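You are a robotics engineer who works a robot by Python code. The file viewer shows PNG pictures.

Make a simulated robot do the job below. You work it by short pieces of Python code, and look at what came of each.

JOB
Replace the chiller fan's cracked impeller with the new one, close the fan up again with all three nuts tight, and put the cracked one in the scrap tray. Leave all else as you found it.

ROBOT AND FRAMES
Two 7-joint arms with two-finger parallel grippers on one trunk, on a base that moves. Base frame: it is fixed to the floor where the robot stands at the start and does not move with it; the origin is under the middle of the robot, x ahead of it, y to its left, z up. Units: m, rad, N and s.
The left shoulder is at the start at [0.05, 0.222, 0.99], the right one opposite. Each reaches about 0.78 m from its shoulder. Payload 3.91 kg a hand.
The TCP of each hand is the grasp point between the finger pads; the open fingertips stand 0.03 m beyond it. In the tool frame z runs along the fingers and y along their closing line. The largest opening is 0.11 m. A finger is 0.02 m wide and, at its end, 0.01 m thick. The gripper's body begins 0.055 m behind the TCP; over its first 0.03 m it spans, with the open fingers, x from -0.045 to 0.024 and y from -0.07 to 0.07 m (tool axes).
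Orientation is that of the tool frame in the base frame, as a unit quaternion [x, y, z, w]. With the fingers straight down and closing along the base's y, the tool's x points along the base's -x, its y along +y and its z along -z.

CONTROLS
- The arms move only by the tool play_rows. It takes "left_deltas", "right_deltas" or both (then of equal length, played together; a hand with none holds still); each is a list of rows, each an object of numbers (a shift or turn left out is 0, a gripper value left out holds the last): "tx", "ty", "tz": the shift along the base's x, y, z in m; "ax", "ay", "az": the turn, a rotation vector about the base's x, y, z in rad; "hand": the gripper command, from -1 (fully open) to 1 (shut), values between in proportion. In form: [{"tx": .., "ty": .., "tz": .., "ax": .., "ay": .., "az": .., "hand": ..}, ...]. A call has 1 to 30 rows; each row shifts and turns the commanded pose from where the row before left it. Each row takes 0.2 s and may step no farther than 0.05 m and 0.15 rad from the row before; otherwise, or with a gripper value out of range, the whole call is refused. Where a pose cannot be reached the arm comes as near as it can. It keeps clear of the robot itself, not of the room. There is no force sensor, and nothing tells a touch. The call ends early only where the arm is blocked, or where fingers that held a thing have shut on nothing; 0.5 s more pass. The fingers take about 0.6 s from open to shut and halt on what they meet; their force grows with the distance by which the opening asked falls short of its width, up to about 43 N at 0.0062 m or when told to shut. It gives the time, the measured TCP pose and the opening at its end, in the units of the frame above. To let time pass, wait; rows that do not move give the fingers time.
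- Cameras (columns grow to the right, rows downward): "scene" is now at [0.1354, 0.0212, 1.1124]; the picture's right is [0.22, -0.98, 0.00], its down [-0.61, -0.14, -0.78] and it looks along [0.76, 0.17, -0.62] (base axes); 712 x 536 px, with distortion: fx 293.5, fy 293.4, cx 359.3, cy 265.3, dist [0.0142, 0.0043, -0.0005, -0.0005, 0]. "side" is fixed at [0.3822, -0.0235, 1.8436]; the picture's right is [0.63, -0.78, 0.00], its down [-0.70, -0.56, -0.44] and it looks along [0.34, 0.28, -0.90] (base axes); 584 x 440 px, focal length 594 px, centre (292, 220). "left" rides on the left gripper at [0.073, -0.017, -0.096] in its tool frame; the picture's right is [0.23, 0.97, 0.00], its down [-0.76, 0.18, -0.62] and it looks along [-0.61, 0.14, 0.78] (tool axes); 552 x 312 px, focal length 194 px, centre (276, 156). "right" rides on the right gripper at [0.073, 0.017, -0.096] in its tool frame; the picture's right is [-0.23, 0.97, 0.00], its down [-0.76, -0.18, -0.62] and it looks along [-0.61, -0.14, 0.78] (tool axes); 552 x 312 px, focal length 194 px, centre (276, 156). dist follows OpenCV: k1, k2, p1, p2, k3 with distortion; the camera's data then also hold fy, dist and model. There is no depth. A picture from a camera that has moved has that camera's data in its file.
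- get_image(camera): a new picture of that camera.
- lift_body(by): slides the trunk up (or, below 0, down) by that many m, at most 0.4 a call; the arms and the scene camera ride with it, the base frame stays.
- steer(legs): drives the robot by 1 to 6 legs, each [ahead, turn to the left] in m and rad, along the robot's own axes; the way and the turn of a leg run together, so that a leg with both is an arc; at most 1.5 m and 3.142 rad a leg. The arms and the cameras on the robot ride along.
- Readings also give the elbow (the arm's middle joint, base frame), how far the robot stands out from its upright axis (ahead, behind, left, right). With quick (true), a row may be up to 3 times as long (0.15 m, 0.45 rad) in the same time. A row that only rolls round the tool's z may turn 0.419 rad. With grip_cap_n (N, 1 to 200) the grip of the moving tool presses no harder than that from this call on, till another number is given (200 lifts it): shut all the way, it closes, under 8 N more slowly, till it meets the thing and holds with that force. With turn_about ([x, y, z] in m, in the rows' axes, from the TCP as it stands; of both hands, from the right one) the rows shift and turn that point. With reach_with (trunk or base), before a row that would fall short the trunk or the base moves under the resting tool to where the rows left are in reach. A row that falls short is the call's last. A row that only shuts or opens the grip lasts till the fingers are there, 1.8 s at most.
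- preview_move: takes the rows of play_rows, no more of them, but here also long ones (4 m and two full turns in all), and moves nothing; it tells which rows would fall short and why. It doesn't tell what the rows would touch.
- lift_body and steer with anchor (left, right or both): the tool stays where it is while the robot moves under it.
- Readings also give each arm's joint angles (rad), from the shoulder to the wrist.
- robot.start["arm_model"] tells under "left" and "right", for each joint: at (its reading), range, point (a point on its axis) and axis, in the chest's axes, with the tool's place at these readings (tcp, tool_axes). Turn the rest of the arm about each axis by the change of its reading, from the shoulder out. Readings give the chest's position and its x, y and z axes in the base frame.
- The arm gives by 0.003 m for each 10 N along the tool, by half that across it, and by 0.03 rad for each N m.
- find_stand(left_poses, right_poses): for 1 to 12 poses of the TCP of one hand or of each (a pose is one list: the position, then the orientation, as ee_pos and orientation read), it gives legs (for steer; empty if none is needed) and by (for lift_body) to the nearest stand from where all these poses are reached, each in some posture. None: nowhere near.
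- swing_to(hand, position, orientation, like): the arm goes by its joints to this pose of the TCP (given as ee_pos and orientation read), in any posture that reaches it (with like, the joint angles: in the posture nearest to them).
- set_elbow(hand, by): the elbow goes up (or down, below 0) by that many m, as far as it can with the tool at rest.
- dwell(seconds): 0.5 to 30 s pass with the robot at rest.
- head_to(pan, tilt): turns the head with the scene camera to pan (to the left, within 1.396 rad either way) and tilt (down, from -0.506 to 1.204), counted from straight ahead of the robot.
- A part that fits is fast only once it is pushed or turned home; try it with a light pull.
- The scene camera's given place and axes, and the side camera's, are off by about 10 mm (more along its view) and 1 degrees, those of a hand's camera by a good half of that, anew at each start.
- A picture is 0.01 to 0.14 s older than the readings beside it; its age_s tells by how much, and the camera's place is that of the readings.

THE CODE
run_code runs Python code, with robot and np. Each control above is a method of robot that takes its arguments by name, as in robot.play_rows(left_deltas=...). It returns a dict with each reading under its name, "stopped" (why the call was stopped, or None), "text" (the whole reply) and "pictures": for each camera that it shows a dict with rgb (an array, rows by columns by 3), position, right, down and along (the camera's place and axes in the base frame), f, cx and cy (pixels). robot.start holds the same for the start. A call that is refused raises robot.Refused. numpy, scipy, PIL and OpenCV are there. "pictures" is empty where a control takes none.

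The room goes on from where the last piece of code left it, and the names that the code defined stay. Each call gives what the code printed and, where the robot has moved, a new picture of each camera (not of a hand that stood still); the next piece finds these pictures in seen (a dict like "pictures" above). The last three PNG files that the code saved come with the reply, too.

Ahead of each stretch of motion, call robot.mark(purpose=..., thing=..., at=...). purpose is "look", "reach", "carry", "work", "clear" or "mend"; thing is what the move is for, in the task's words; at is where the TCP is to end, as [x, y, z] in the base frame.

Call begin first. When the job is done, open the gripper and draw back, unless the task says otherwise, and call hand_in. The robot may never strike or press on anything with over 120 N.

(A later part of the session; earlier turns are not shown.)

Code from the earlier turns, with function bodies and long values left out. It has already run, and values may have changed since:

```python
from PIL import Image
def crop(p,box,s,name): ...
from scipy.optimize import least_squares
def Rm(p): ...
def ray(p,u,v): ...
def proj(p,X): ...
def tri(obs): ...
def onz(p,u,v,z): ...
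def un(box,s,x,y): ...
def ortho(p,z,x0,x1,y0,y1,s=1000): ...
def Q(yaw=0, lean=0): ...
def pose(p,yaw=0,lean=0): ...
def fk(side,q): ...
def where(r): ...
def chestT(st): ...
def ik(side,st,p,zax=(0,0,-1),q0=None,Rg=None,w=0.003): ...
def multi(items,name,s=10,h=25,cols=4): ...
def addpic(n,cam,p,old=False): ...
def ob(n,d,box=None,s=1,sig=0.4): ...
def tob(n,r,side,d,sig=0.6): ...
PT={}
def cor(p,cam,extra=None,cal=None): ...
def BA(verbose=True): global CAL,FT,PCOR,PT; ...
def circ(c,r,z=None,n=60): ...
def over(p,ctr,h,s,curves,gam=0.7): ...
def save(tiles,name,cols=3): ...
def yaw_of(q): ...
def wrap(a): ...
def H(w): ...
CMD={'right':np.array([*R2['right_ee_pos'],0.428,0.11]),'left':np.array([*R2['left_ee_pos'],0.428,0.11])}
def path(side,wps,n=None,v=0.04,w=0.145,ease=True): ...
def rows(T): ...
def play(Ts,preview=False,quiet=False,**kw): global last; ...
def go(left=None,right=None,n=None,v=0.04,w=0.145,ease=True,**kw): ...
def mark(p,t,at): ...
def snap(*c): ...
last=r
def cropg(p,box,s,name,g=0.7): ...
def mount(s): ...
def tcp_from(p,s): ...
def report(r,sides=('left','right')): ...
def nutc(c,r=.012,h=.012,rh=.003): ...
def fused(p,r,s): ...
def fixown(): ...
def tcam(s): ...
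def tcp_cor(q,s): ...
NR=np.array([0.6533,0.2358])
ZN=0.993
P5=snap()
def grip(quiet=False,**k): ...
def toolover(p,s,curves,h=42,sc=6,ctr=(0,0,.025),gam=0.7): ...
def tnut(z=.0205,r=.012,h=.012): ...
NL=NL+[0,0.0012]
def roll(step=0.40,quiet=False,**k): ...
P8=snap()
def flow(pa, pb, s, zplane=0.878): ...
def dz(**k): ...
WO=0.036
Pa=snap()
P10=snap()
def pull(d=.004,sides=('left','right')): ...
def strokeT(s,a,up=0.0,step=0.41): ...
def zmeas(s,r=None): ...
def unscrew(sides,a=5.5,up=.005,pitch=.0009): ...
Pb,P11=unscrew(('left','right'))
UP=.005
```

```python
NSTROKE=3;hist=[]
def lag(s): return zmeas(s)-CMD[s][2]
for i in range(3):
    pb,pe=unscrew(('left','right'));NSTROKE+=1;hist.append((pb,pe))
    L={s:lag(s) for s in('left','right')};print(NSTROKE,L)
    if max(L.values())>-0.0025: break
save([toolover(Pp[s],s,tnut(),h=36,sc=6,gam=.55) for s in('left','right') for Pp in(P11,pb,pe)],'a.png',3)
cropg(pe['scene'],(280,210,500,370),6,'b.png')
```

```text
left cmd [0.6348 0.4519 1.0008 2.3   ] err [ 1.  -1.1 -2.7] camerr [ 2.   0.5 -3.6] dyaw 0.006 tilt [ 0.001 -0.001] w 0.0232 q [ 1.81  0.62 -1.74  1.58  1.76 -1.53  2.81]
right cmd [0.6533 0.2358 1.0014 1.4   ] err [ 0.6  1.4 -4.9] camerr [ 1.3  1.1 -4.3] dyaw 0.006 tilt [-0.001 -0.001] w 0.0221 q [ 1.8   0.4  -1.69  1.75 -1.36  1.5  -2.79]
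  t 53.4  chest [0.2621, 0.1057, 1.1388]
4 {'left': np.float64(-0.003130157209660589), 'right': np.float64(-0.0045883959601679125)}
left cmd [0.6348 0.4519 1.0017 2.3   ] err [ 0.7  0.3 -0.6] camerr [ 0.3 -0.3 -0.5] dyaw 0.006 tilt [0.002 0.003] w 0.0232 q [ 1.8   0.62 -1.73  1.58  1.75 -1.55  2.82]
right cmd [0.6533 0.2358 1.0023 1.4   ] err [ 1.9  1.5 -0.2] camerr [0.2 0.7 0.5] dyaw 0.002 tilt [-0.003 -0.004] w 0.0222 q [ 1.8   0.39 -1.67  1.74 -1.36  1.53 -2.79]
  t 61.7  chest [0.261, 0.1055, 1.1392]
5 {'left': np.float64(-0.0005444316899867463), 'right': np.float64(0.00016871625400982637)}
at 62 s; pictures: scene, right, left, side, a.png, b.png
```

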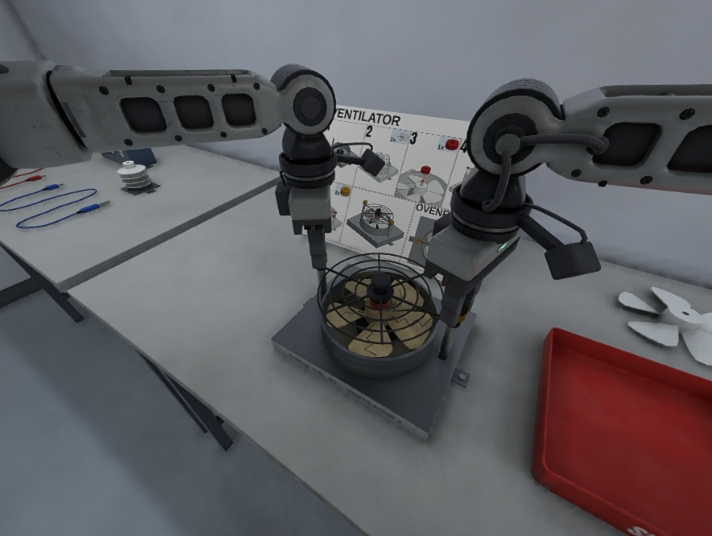

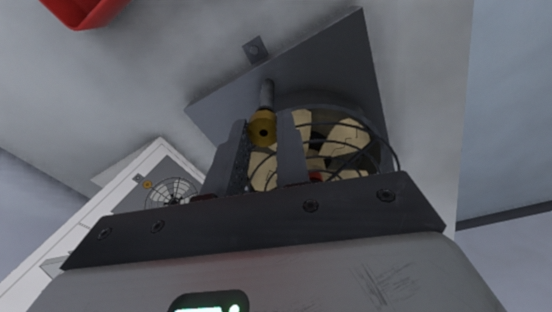

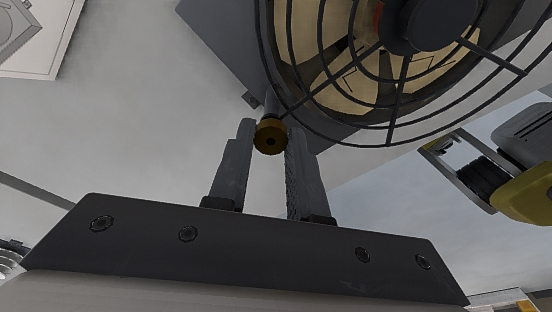

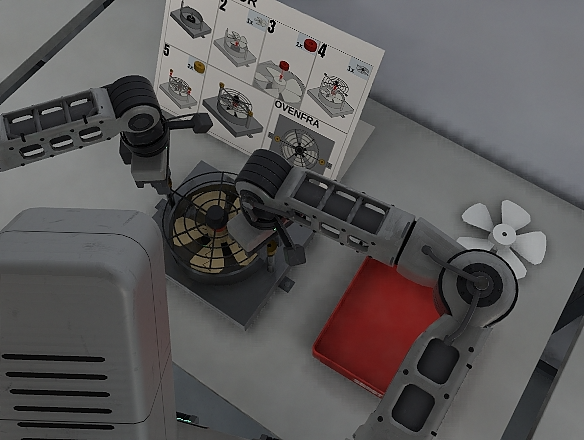

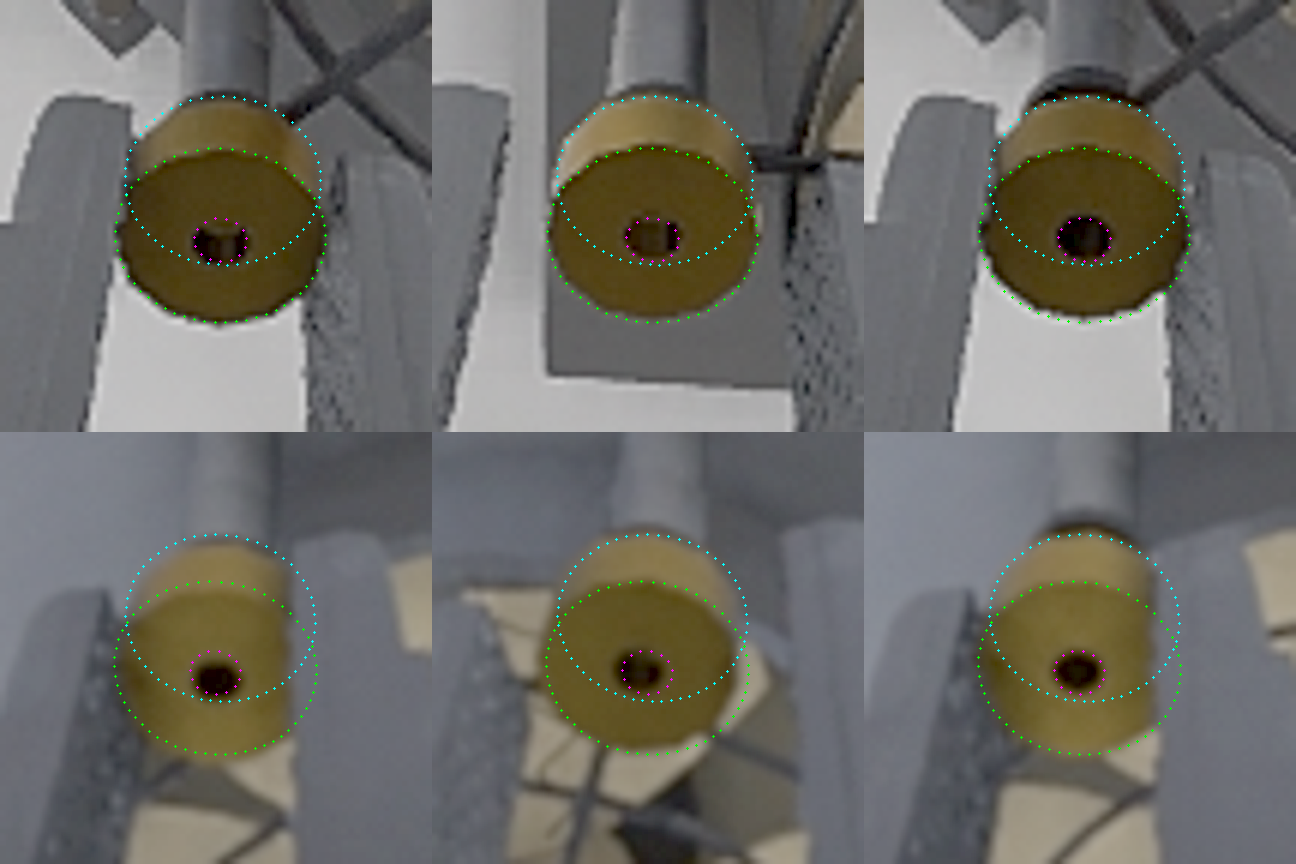

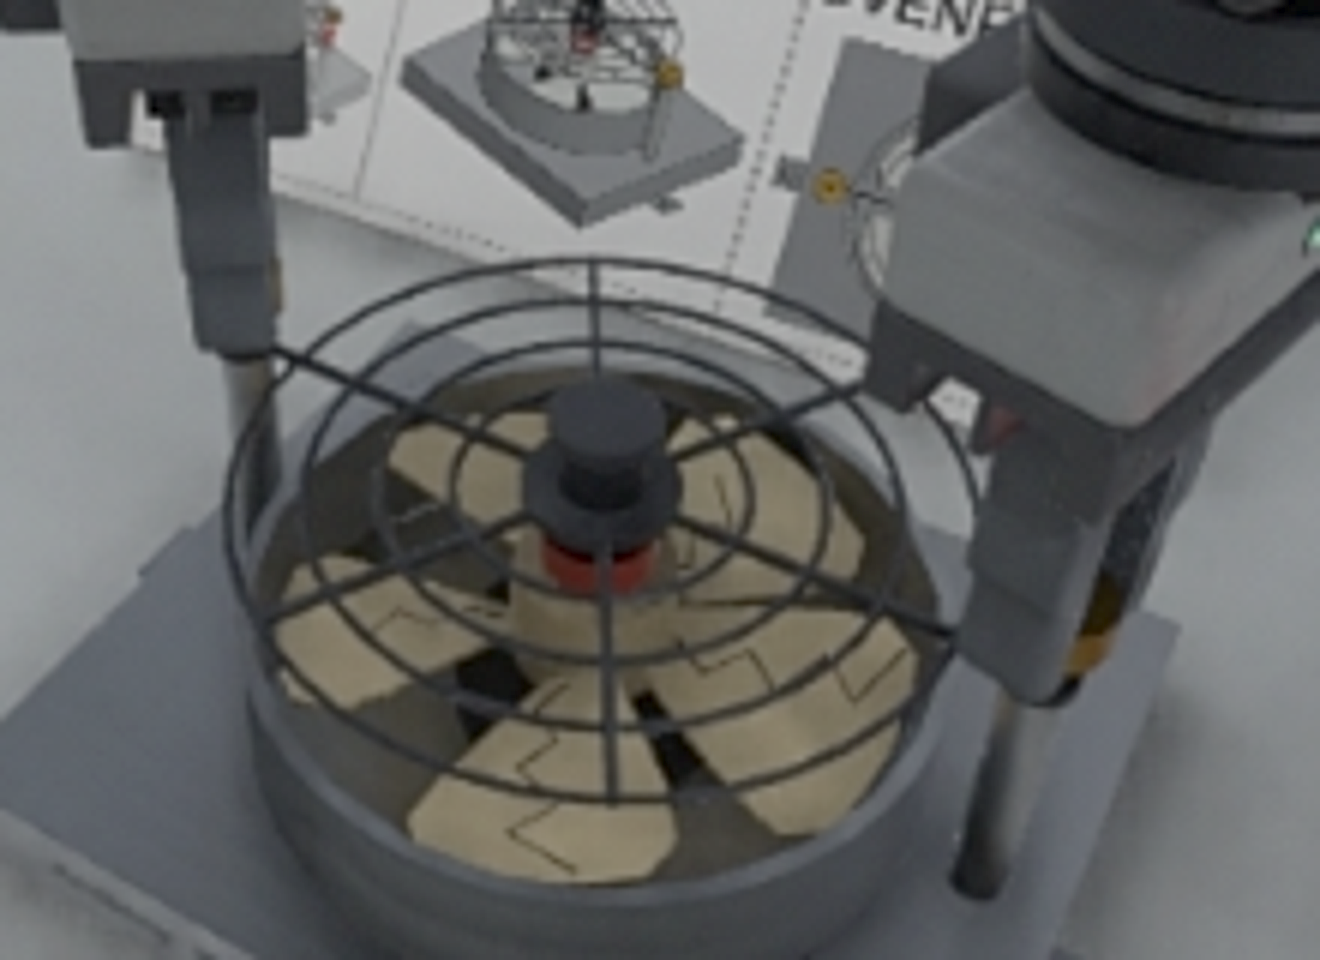

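```python
for n,box,s,uv,k in [('s0',(140,0),5,(814,1098),'FR'),('s0',(140,0),5,(105,1054),'FL'),('l2',(10,0),6,(368,55),'FR'),('l2',(10,0),6,(1115,484),'FL'),('s2',(260,230),5,(72,598),'FL'),('l3',(180,20),5,(88,101),'FL'),('l3',(180,20),5,(828,191),'BL'),('r4',(160,15),6,(135,66),'BR')]:
    t=np.array(un(box,s,*uv));print(n,k,least_squares(lambda z:proj(PCOR[n],[*PT[k][:2],z[0]])-t,[0.85]).x)
PKL=np.array([0.56,0.56]);PKR=np.array([0.785,0.175])
wl=[[*NL,1.03,2.3,0],[0.585,0.53,1.01,1.8,0],[*PKL,0.905,1.1,0]]
wr=[[*NR,1.03,1.4,0],[0.75,0.19,1.01,1.1,0],[*PKR,0.905,0.8,0]]
go(left=wl,right=wr,preview=True)
mark('carry','guard nuts',[*PKR,0.884])
go(left=wl,right=wr,v=0.025)
P12=snap()
```

```text
s0 FR [0.8511]
s0 FL [0.85]
l2 FR [0.8483]
l2 FL [0.8524]
s2 FL [0.8514]
l3 FL [0.8523]
l3 BL [0.8398]
r4 BR [0.8549]
14 rows: every row is in reach
left cmd [0.56  0.56  0.905 1.1  ] err [ 0.7 -0.1  0.1] camerr [1.  1.2 0.4] dyaw 0.008 tilt [-0.001  0.   ] w 0.0232 q [ 1.63  0.97 -1.79  1.68  1.58 -1.4   1.38]
right cmd [0.785 0.175 0.905 0.8  ] err [-0.6  0.9 -2.2] camerr [-2.4  1.5 -1.9] dyaw 0.005 tilt [ 0.004 -0.   ] w 0.0222 q [ 1.63  0.55 -1.82  1.46 -1.5   1.36 -2.62]
  t 65.2  chest [0.2607, 0.1055, 1.1394]
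at 65 s; pictures: scene, right, left, side
```

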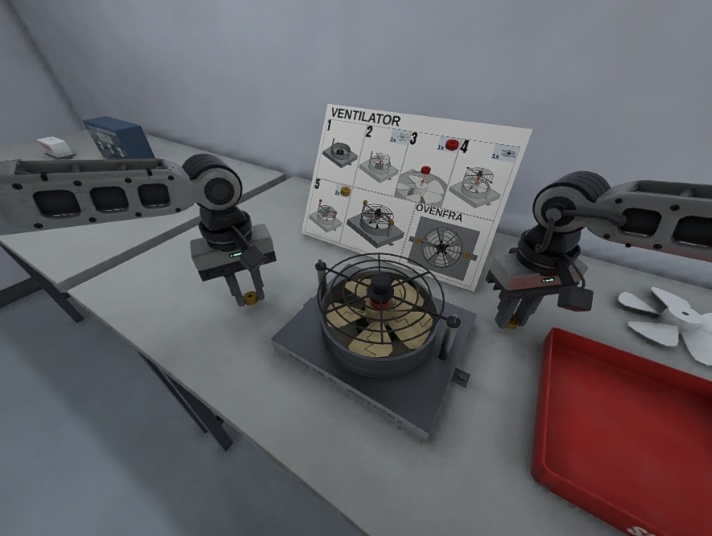

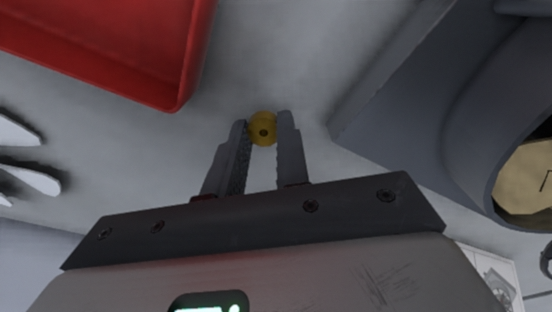

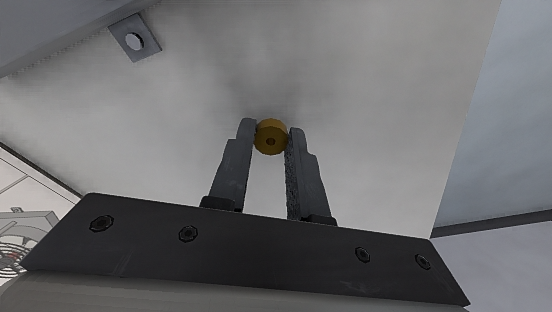

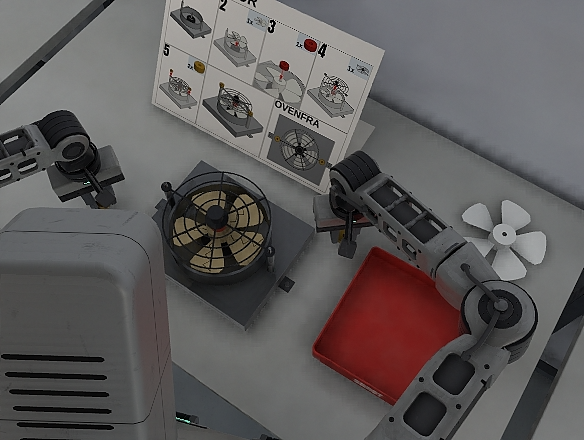

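```python
go(left=[[*PKL,0.8825,1.1,0]],right=[[*PKR,0.883,0.8,0]],v=0.01)
P13=snap()
save([toolover(Pp[s],s,tnut(),h=36,sc=6,gam=.7) for s in('left','right') for Pp in(P12,P13)],'a.png',2)
cropg(P13['scene'],(215,235,545,385),4,'b.png')
multi([(P13['scene'],(321,268)),(P13['scene'],(453,323))],'c.png',s=14,h=20)
```

```text
left cmd [0.56   0.56   0.8825 1.1   ] err [-0.4  0.4  1.2] camerr [-0.4 -0.4  2. ] dyaw 0.009 tilt [0.001 0.002] w 0.0232 q [ 1.58  0.97 -1.8   1.68  1.55 -1.35  1.39]
right cmd [0.785 0.175 0.883 0.8  ] err [ 0.2 -0.6 -0.7] camerr [-0.4  0.   0.1] dyaw 0.006 tilt [0.003 0.   ] w 0.0222 q [ 1.59  0.55 -1.83  1.44 -1.52  1.33 -2.62]
  t 66.3  chest [0.2601, 0.105, 1.1395]
at 66 s; pictures: scene, right, left, side, a.png, b.png, c.png
```

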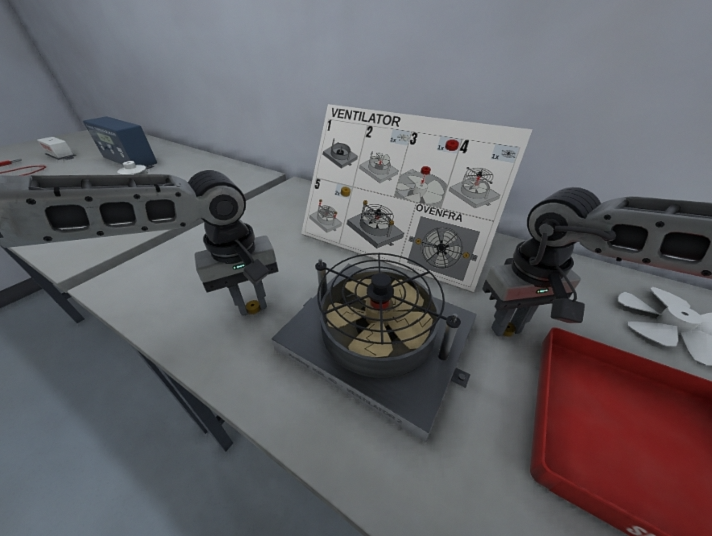

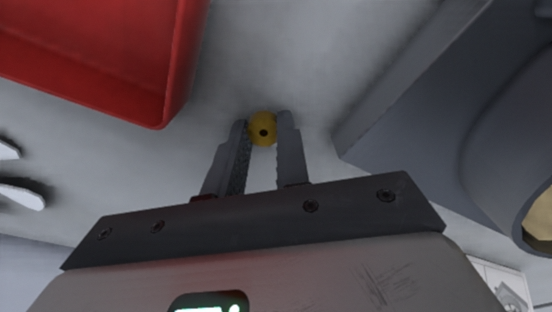

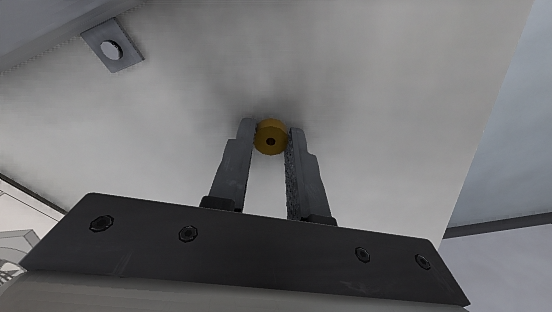

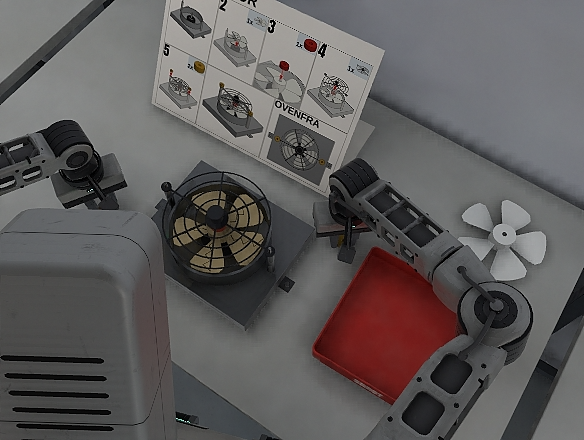

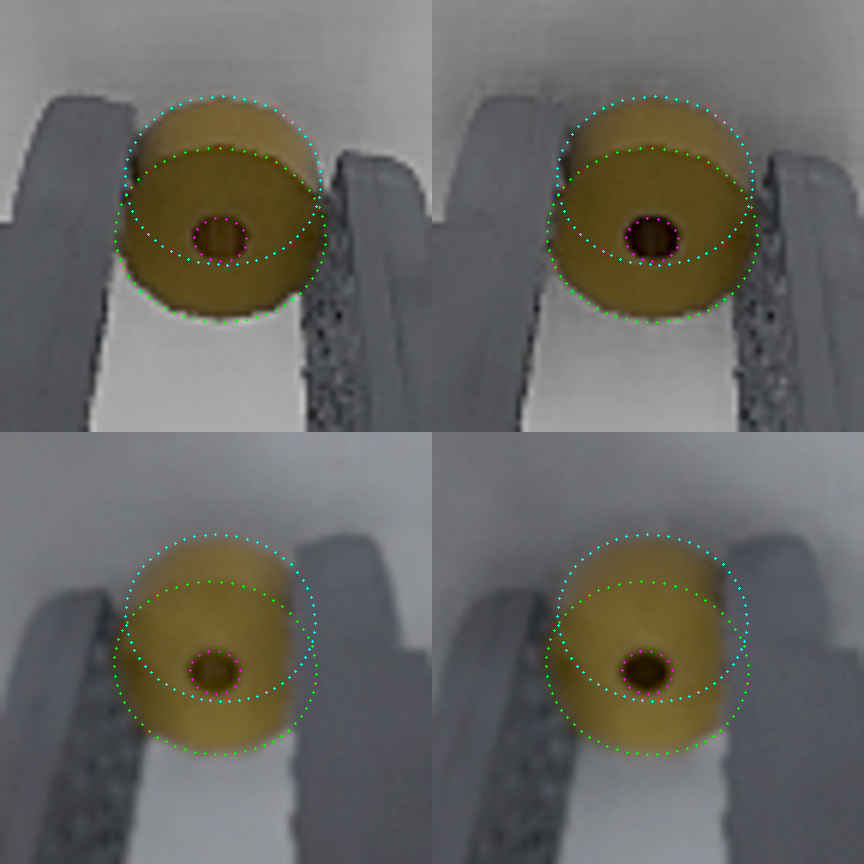

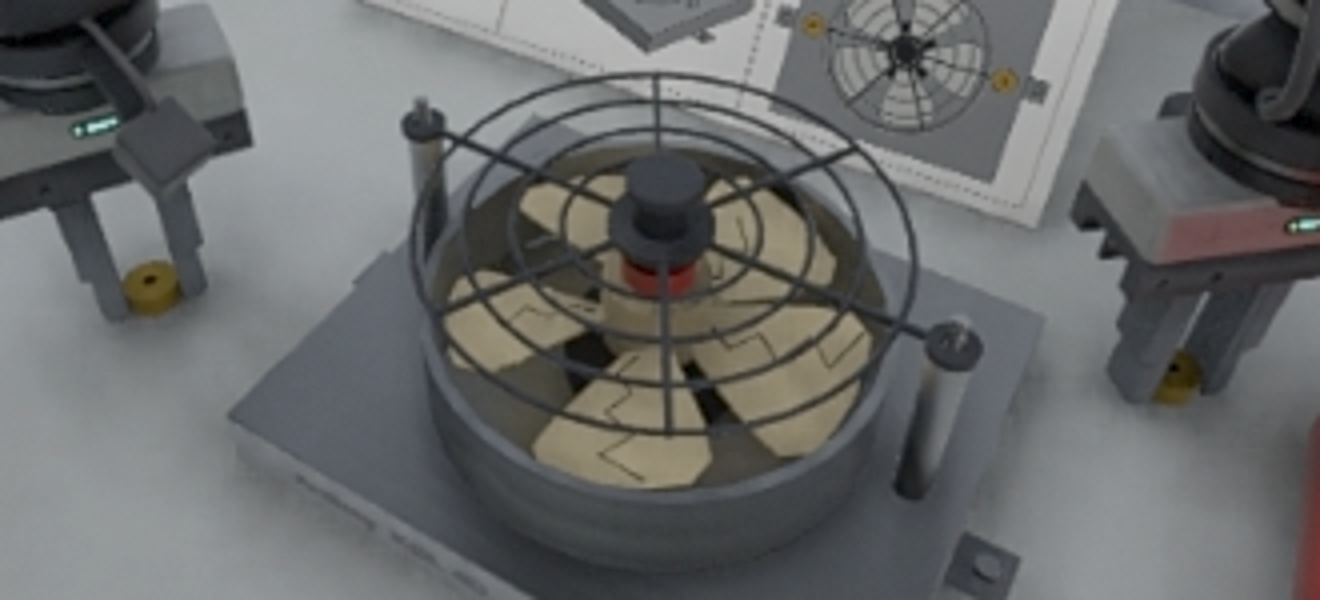

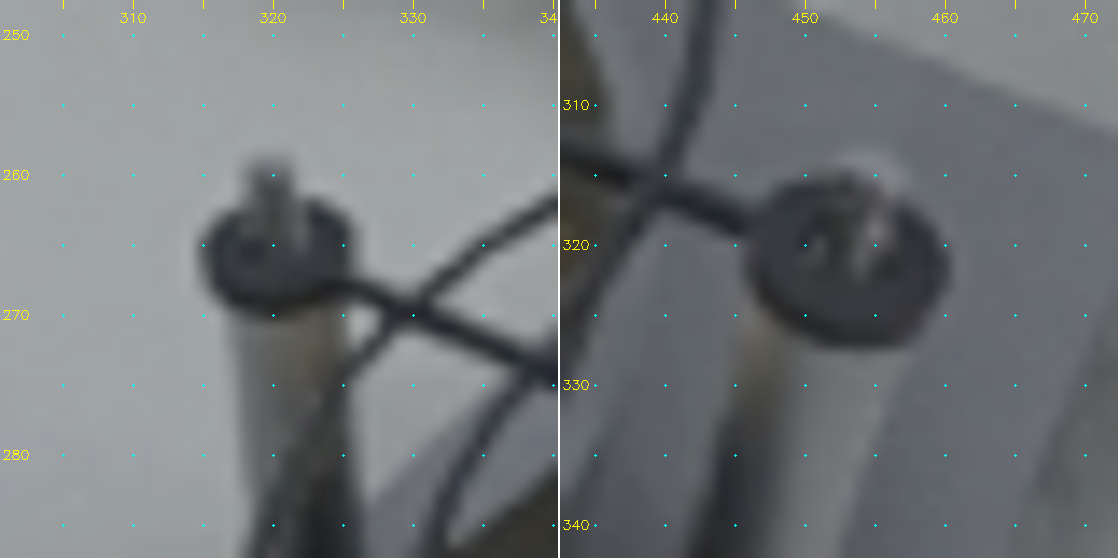

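```python
mark('clear','guard nuts',[*PKL,0.92])
grip(left=.042,right=.042,quiet=True)
P14=snap()
CL=np.array([0.6442,0.3446])
mark('reach','fan guard',[*CL,0.993])
wl=[[*PKL,0.93,1.1,.042],[0.575,0.52,1.035,0.75,.042],[0.635,0.37,1.04,0.25,.042],[*CL,1.018,0.086,.042]]
wr=[[*PKR,0.93,0.7,.042],[0.76,0.14,1.03,-1.3,.046]]
go(left=wl,right=wr,preview=True)
go(left=wl,right=wr,v=0.03)
P15=snap();R15=last
kn=PT['knob']
save([toolover(P14[s],s,tnut(),h=36,sc=6) for s in('left','right')]+[toolover(P15['left'],'left',[circ([0,0,1.018-.9788],.012),circ([0,0,1.018-.959],.018)],h=36,sc=6)],'a.png')
cropg(P15['left'],(100,0,452,220),4,'b.png')
```

```text
21 rows: every row is in reach
left cmd [0.6442 0.3446 1.018  0.086 ] err [-1.7  0.4 -1.4] camerr [-0.6 -1.6 -0.8] dyaw 0.006 tilt [ 0.001 -0.002] w 0.0422 q [ 1.77  0.4  -1.61  1.61  1.75 -1.6   0.87]
right cmd [ 0.76  0.14  1.03 -1.3 ] err [-0.6  0.1 -0.7] camerr [-1.5 -0.6 -0.8] dyaw 0.004 tilt [ 0.003 -0.001] w 0.0451 q [ 1.95  0.68 -1.84  1.65 -1.28  1.53 -0.49]
  t 72.0  chest [0.2606, 0.1053, 1.14]
at 72 s; pictures: scene, right, left, side, a.png, b.png
```

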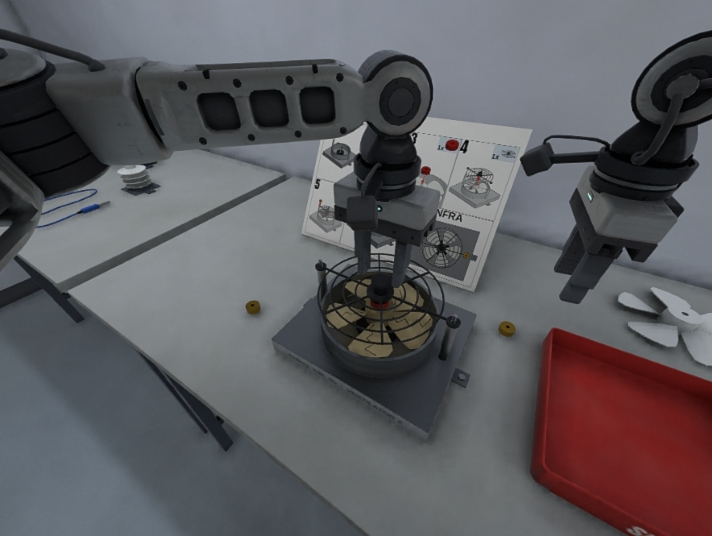

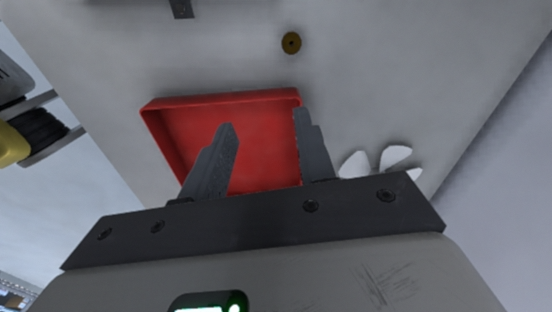

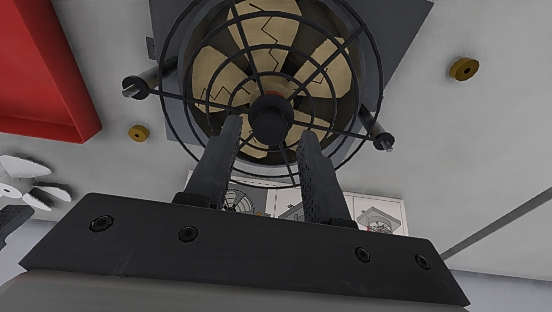

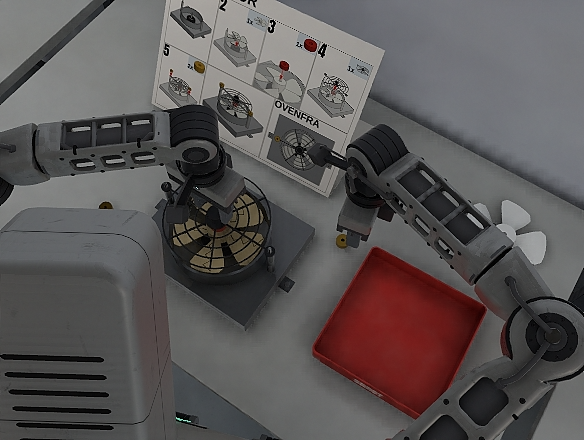

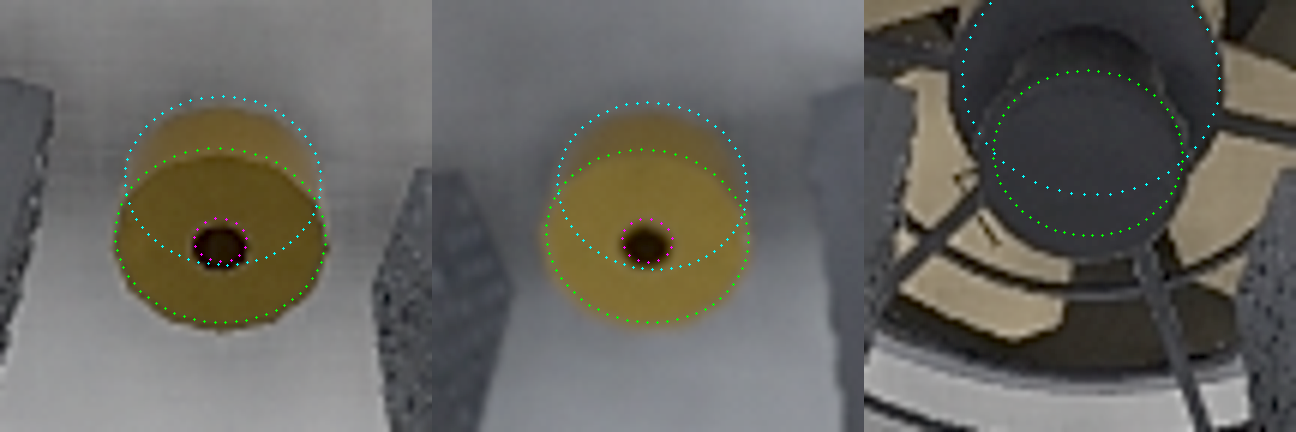

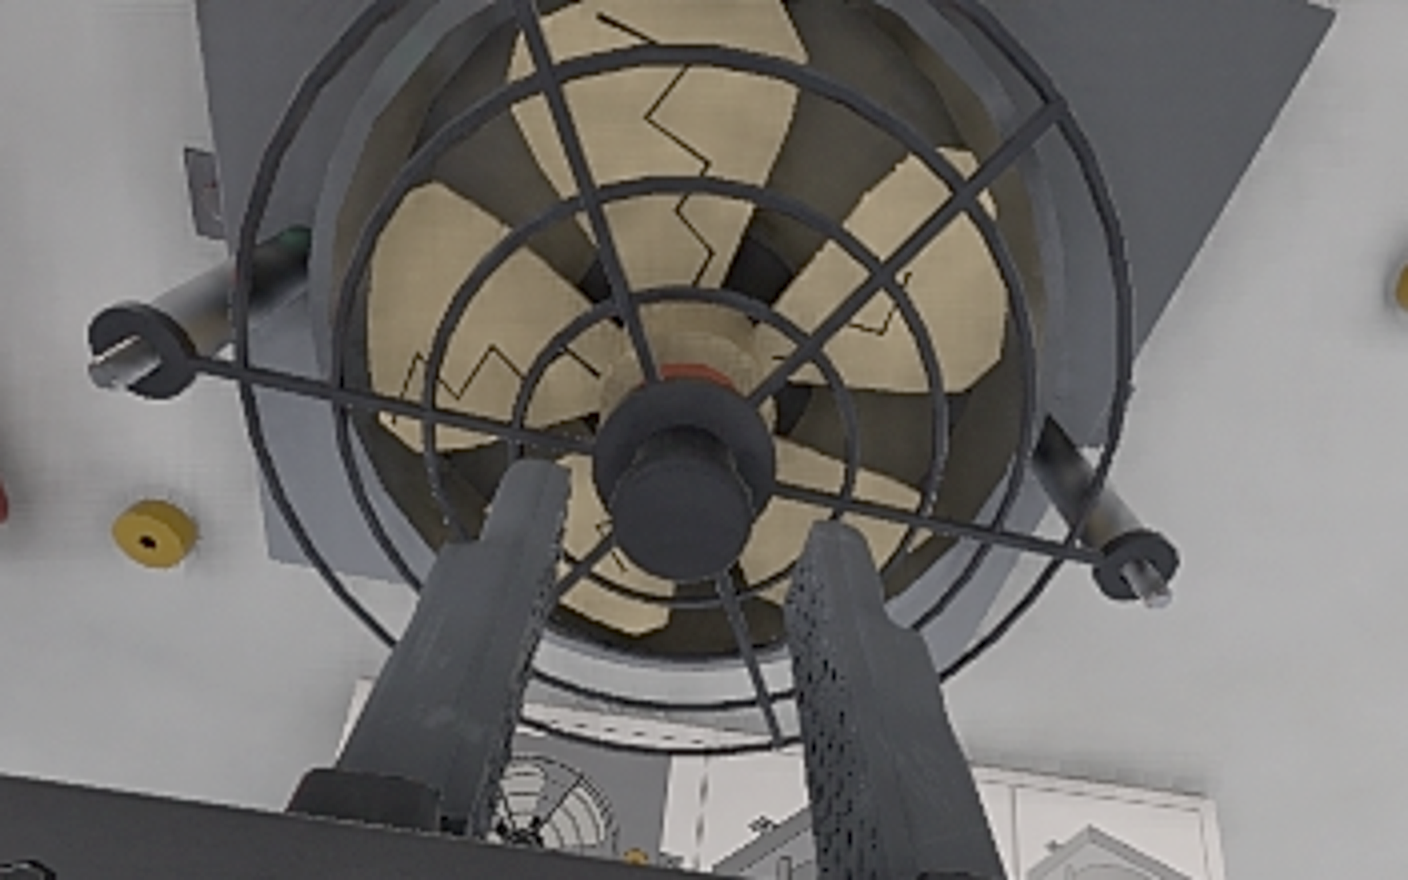

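```python
CL=CL+[0.0010,-0.0004]
go(left=[[*CL,0.994,0.086,.042]],v=0.012,quiet=True)
P16=snap()
grip(left=0)
P17=snap();R17=last
kc=[circ([0,0,.0148],.013),circ([0,0,.034],.0185)]
save([toolover(Pp['left'],'left',kc,h=42,sc=7) for Pp in(P16,P17)],'a.png')
cropg(P17['left'],(80,0,432,220),4,'b.png')
```

```text
left cmd [0.6452 0.3442 0.994  0.086 ] err [-0.3  0.1  1.9] camerr [-1.5 -0.3  0.2] dyaw 0.006 tilt [ 0.002 -0.002] w 0.0264 q [ 1.73  0.4  -1.63  1.62  1.72 -1.57  0.87]
  t 73.6  chest [0.2606, 0.1053, 1.14]
at 74 s; pictures: scene, left, side, a.png, b.png
```

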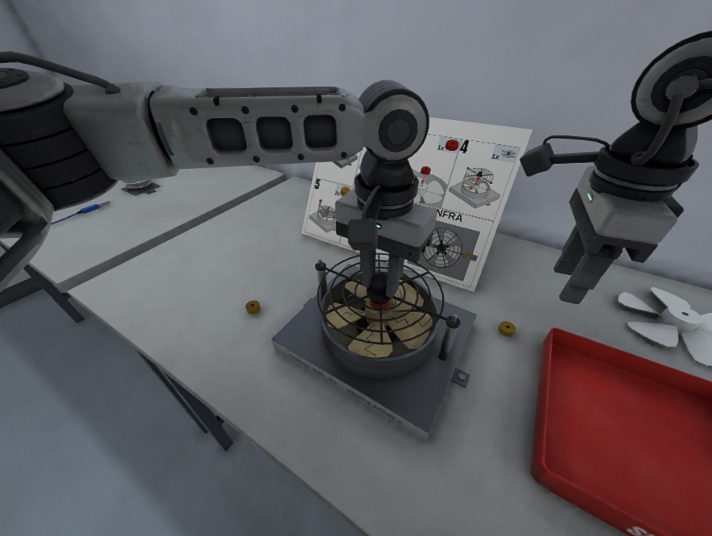

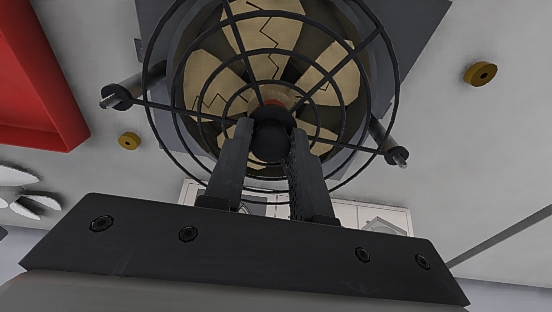

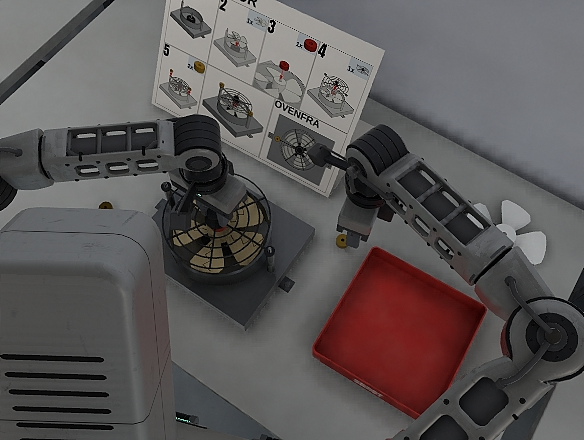

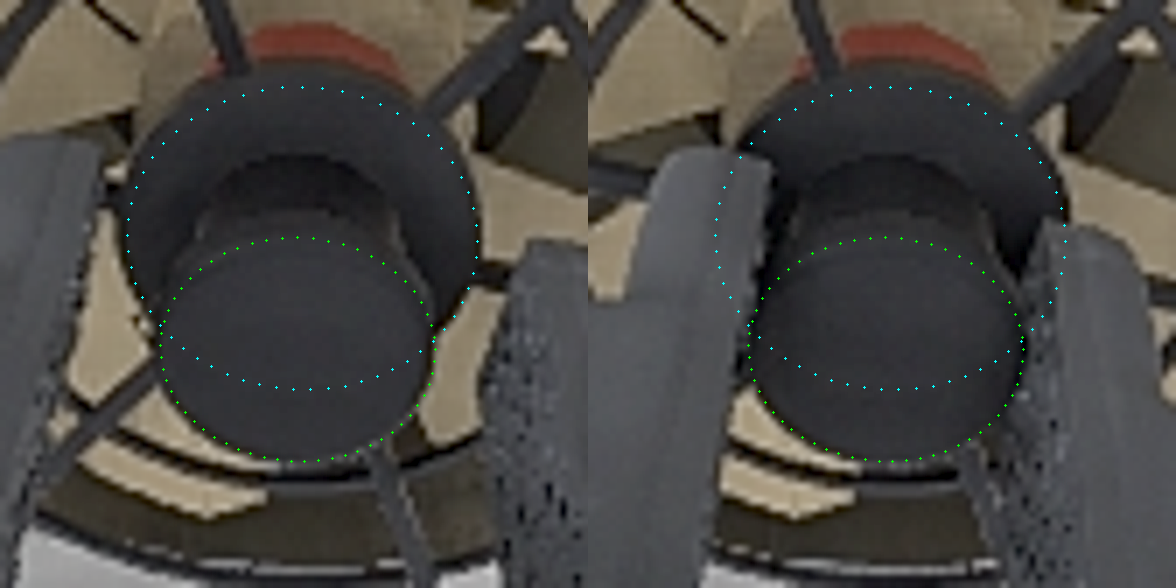

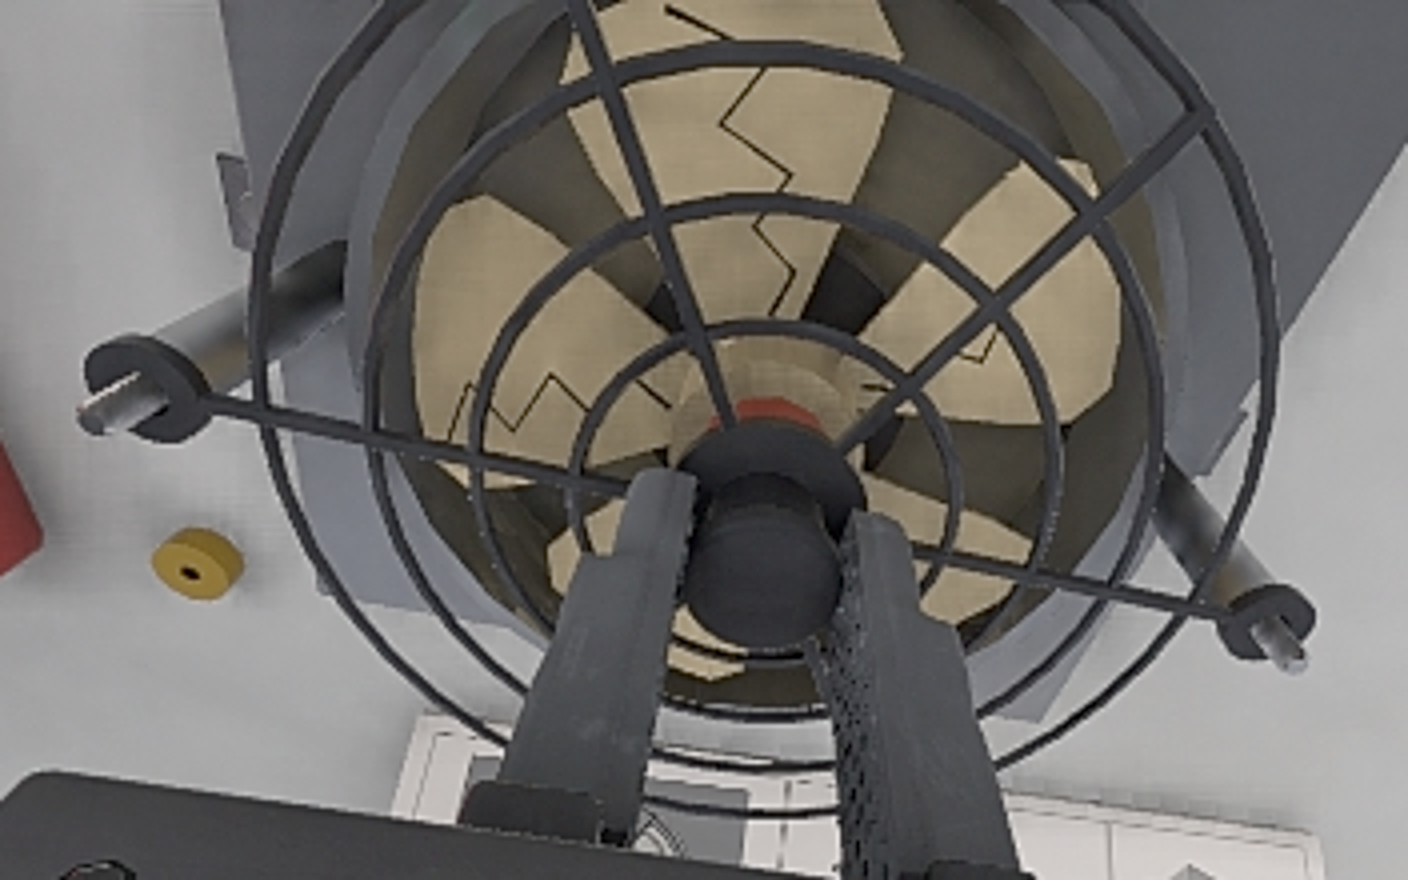

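```python
mark('carry','fan guard',[0.57,0.66,1.03])
go(left=[[*CL,1.016,0.086,0]],v=0.006)
P18=snap();R18=last
cropg(P18['left'],(80,0,432,220),4,'a.png')
Image.fromarray(flow(P17['left'],P18['left'],0)[:220,80:432]).resize((1408,880),Image.BICUBIC).point(lambda x:255*(x/255)**.6).save('b.png')
```

```text
left cmd [0.6452 0.3442 1.016  0.086 ] err [-0.1  0.   1.1] camerr [-0.2 -0.1  0.4] dyaw 0.008 tilt [ 0.003 -0.004] w 0.0264 q [ 1.78  0.4  -1.62  1.6   1.76 -1.59  0.86]
  t 75.2  chest [0.2609, 0.1053, 1.1402]
at 75 s; pictures: scene, left, side, a.png, b.png
```

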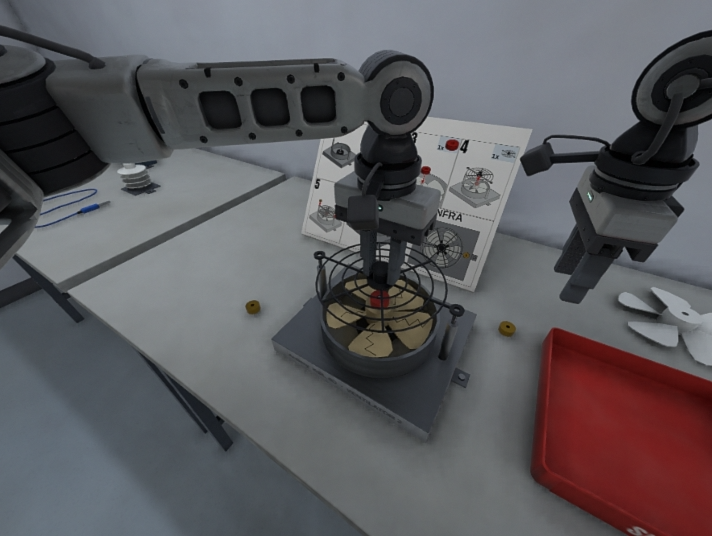

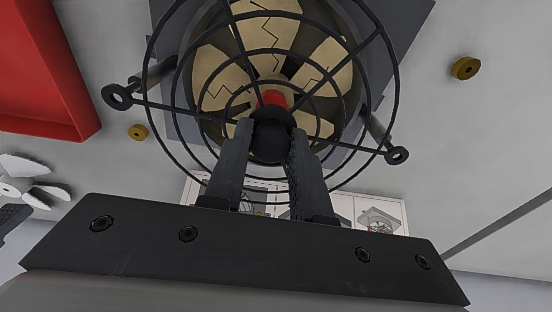

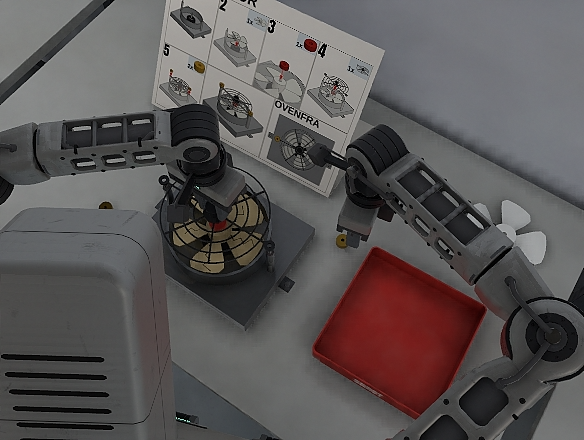

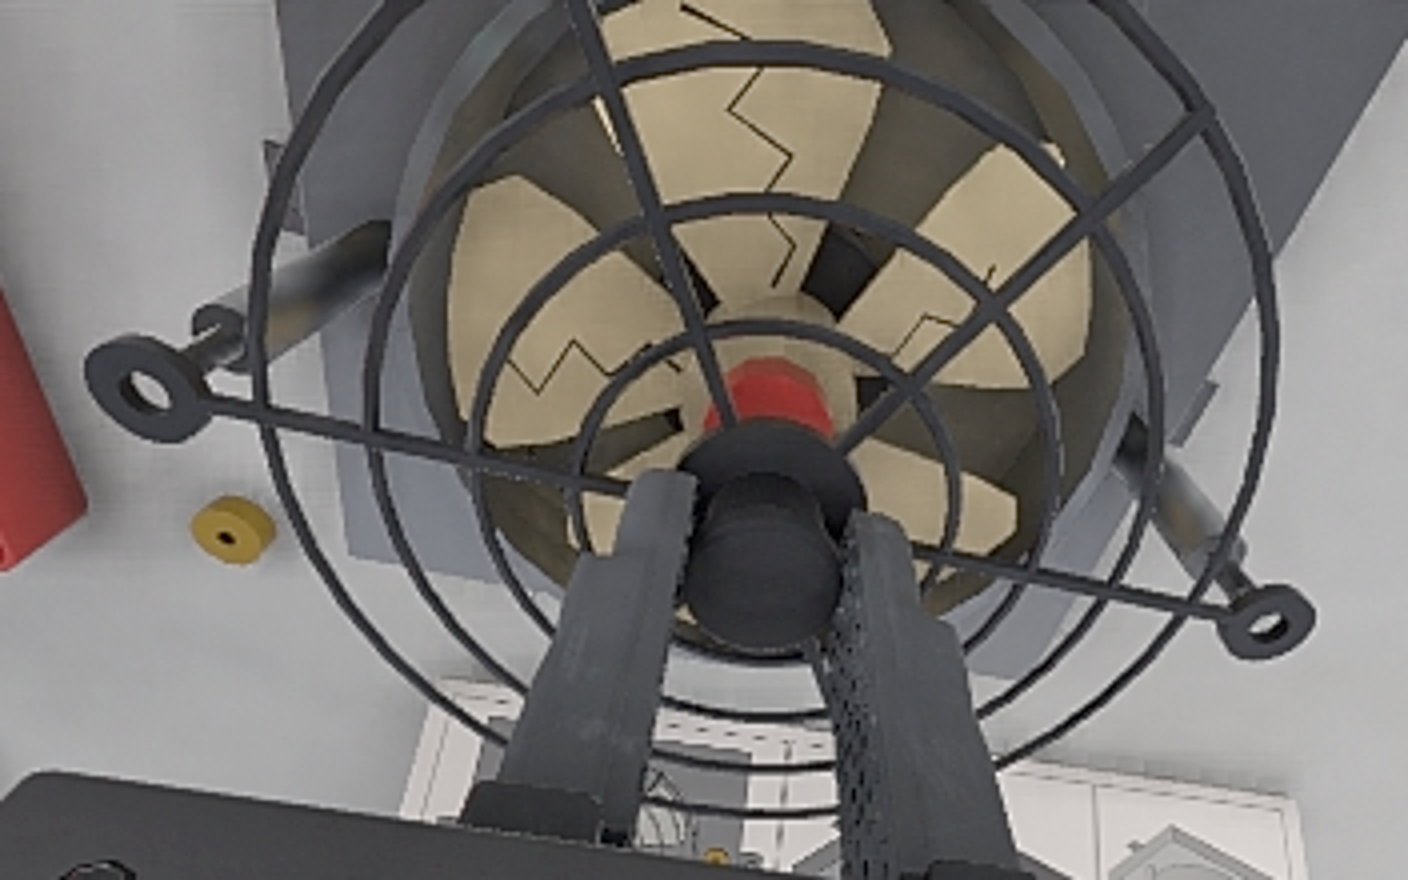

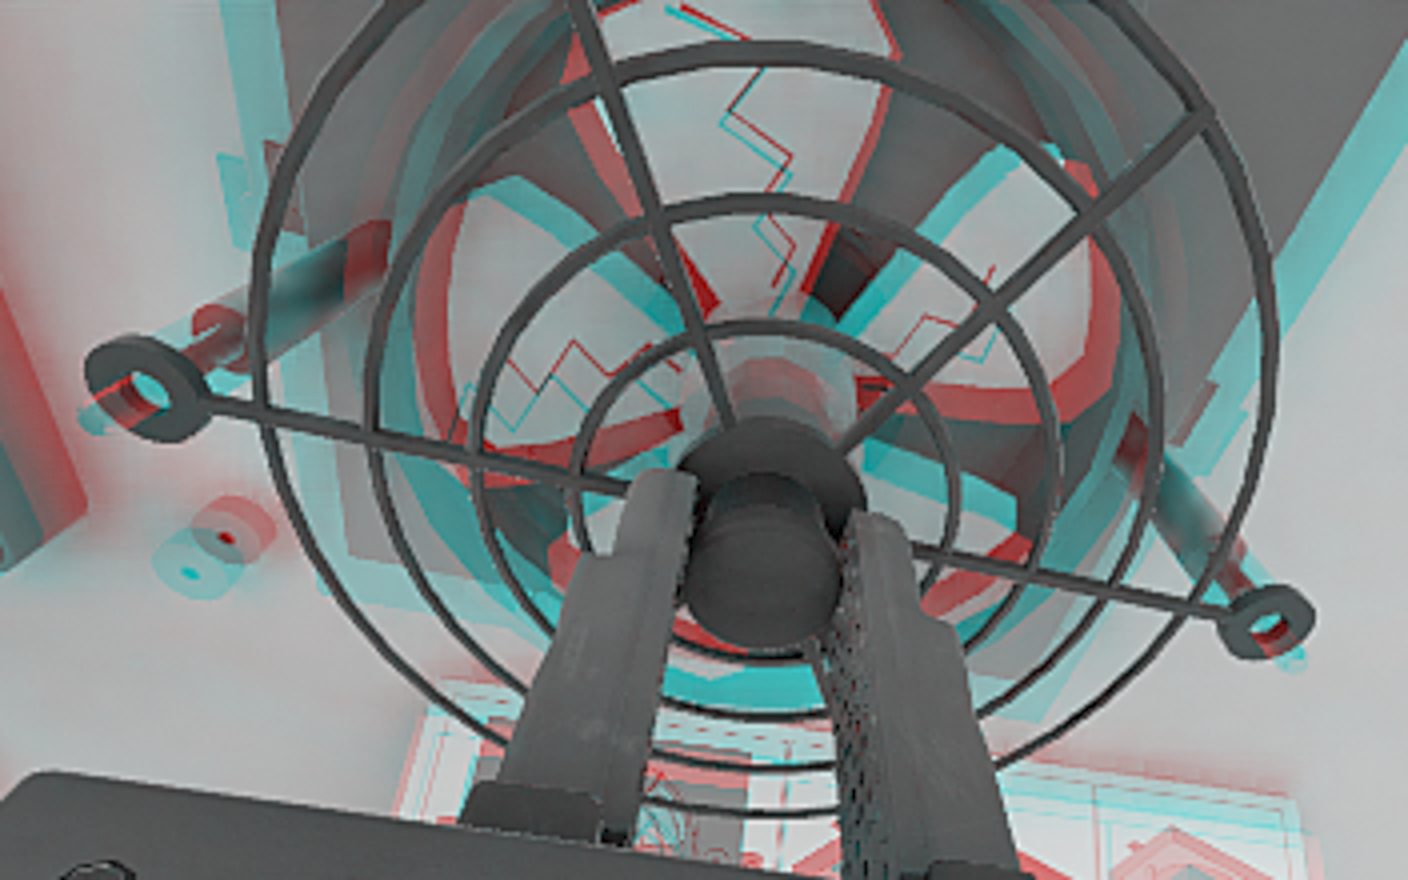

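```python
go(left=[[0.635,0.39,1.03,0.086,0],[0.57,0.64,1.03,0.086,0]],v=0.035,quiet=True)
P19=snap()
CR=np.array([0.644,0.3433])
mark('reach','red hub nut',[*CR,0.966])
wr=[[0.66,0.32,1.028,-3.2,.046],[*CR,0.998,-3.9,.046]]
go(right=wr,preview=True)
go(right=wr,v=0.03)
P20=snap();R20=last
C0=(PT['nutL']+PT['nutR'])/2
cv=[circ(C0,.013,.946),circ(C0,.013,.932),circ(C0,.021,.932),circ(C0,.021,.90)]
save([over(cor(P19['scene'],'scene'),[*C0[:2],.93],30,10,cv),over(cor(fused(P20['right'],R20,'right'),'right'),[*C0[:2],.93],50,6,cv),over(cor(P19['left'],'left'),[*C0[:2],.93],50,6,cv),over(cor(P19['side'],'side'),[*C0[:2],.93],25,12,cv)],'a.png',2)
cropg(P19['scene'],(300,245,470,385),8,'b.png')
cropg(P20['right'],(140,0,400,200),5,'c.png')
```

```text
20 rows: every row is in reach
right cmd [ 0.644   0.3433  0.998  -3.9   ] err [ 0.1  0.4 -0.4] camerr [ 0.5 -0.2  0.8] dyaw -0.004 tilt [ 0.001 -0.002] w 0.0451 q [ 2.04 -0.06 -2.06  1.3  -0.95  1.26  2.33]
  t 82.2  chest [0.2609, 0.1054, 1.1401]
at 82 s; pictures: scene, right, left, side, a.png, b.png, c.png
```

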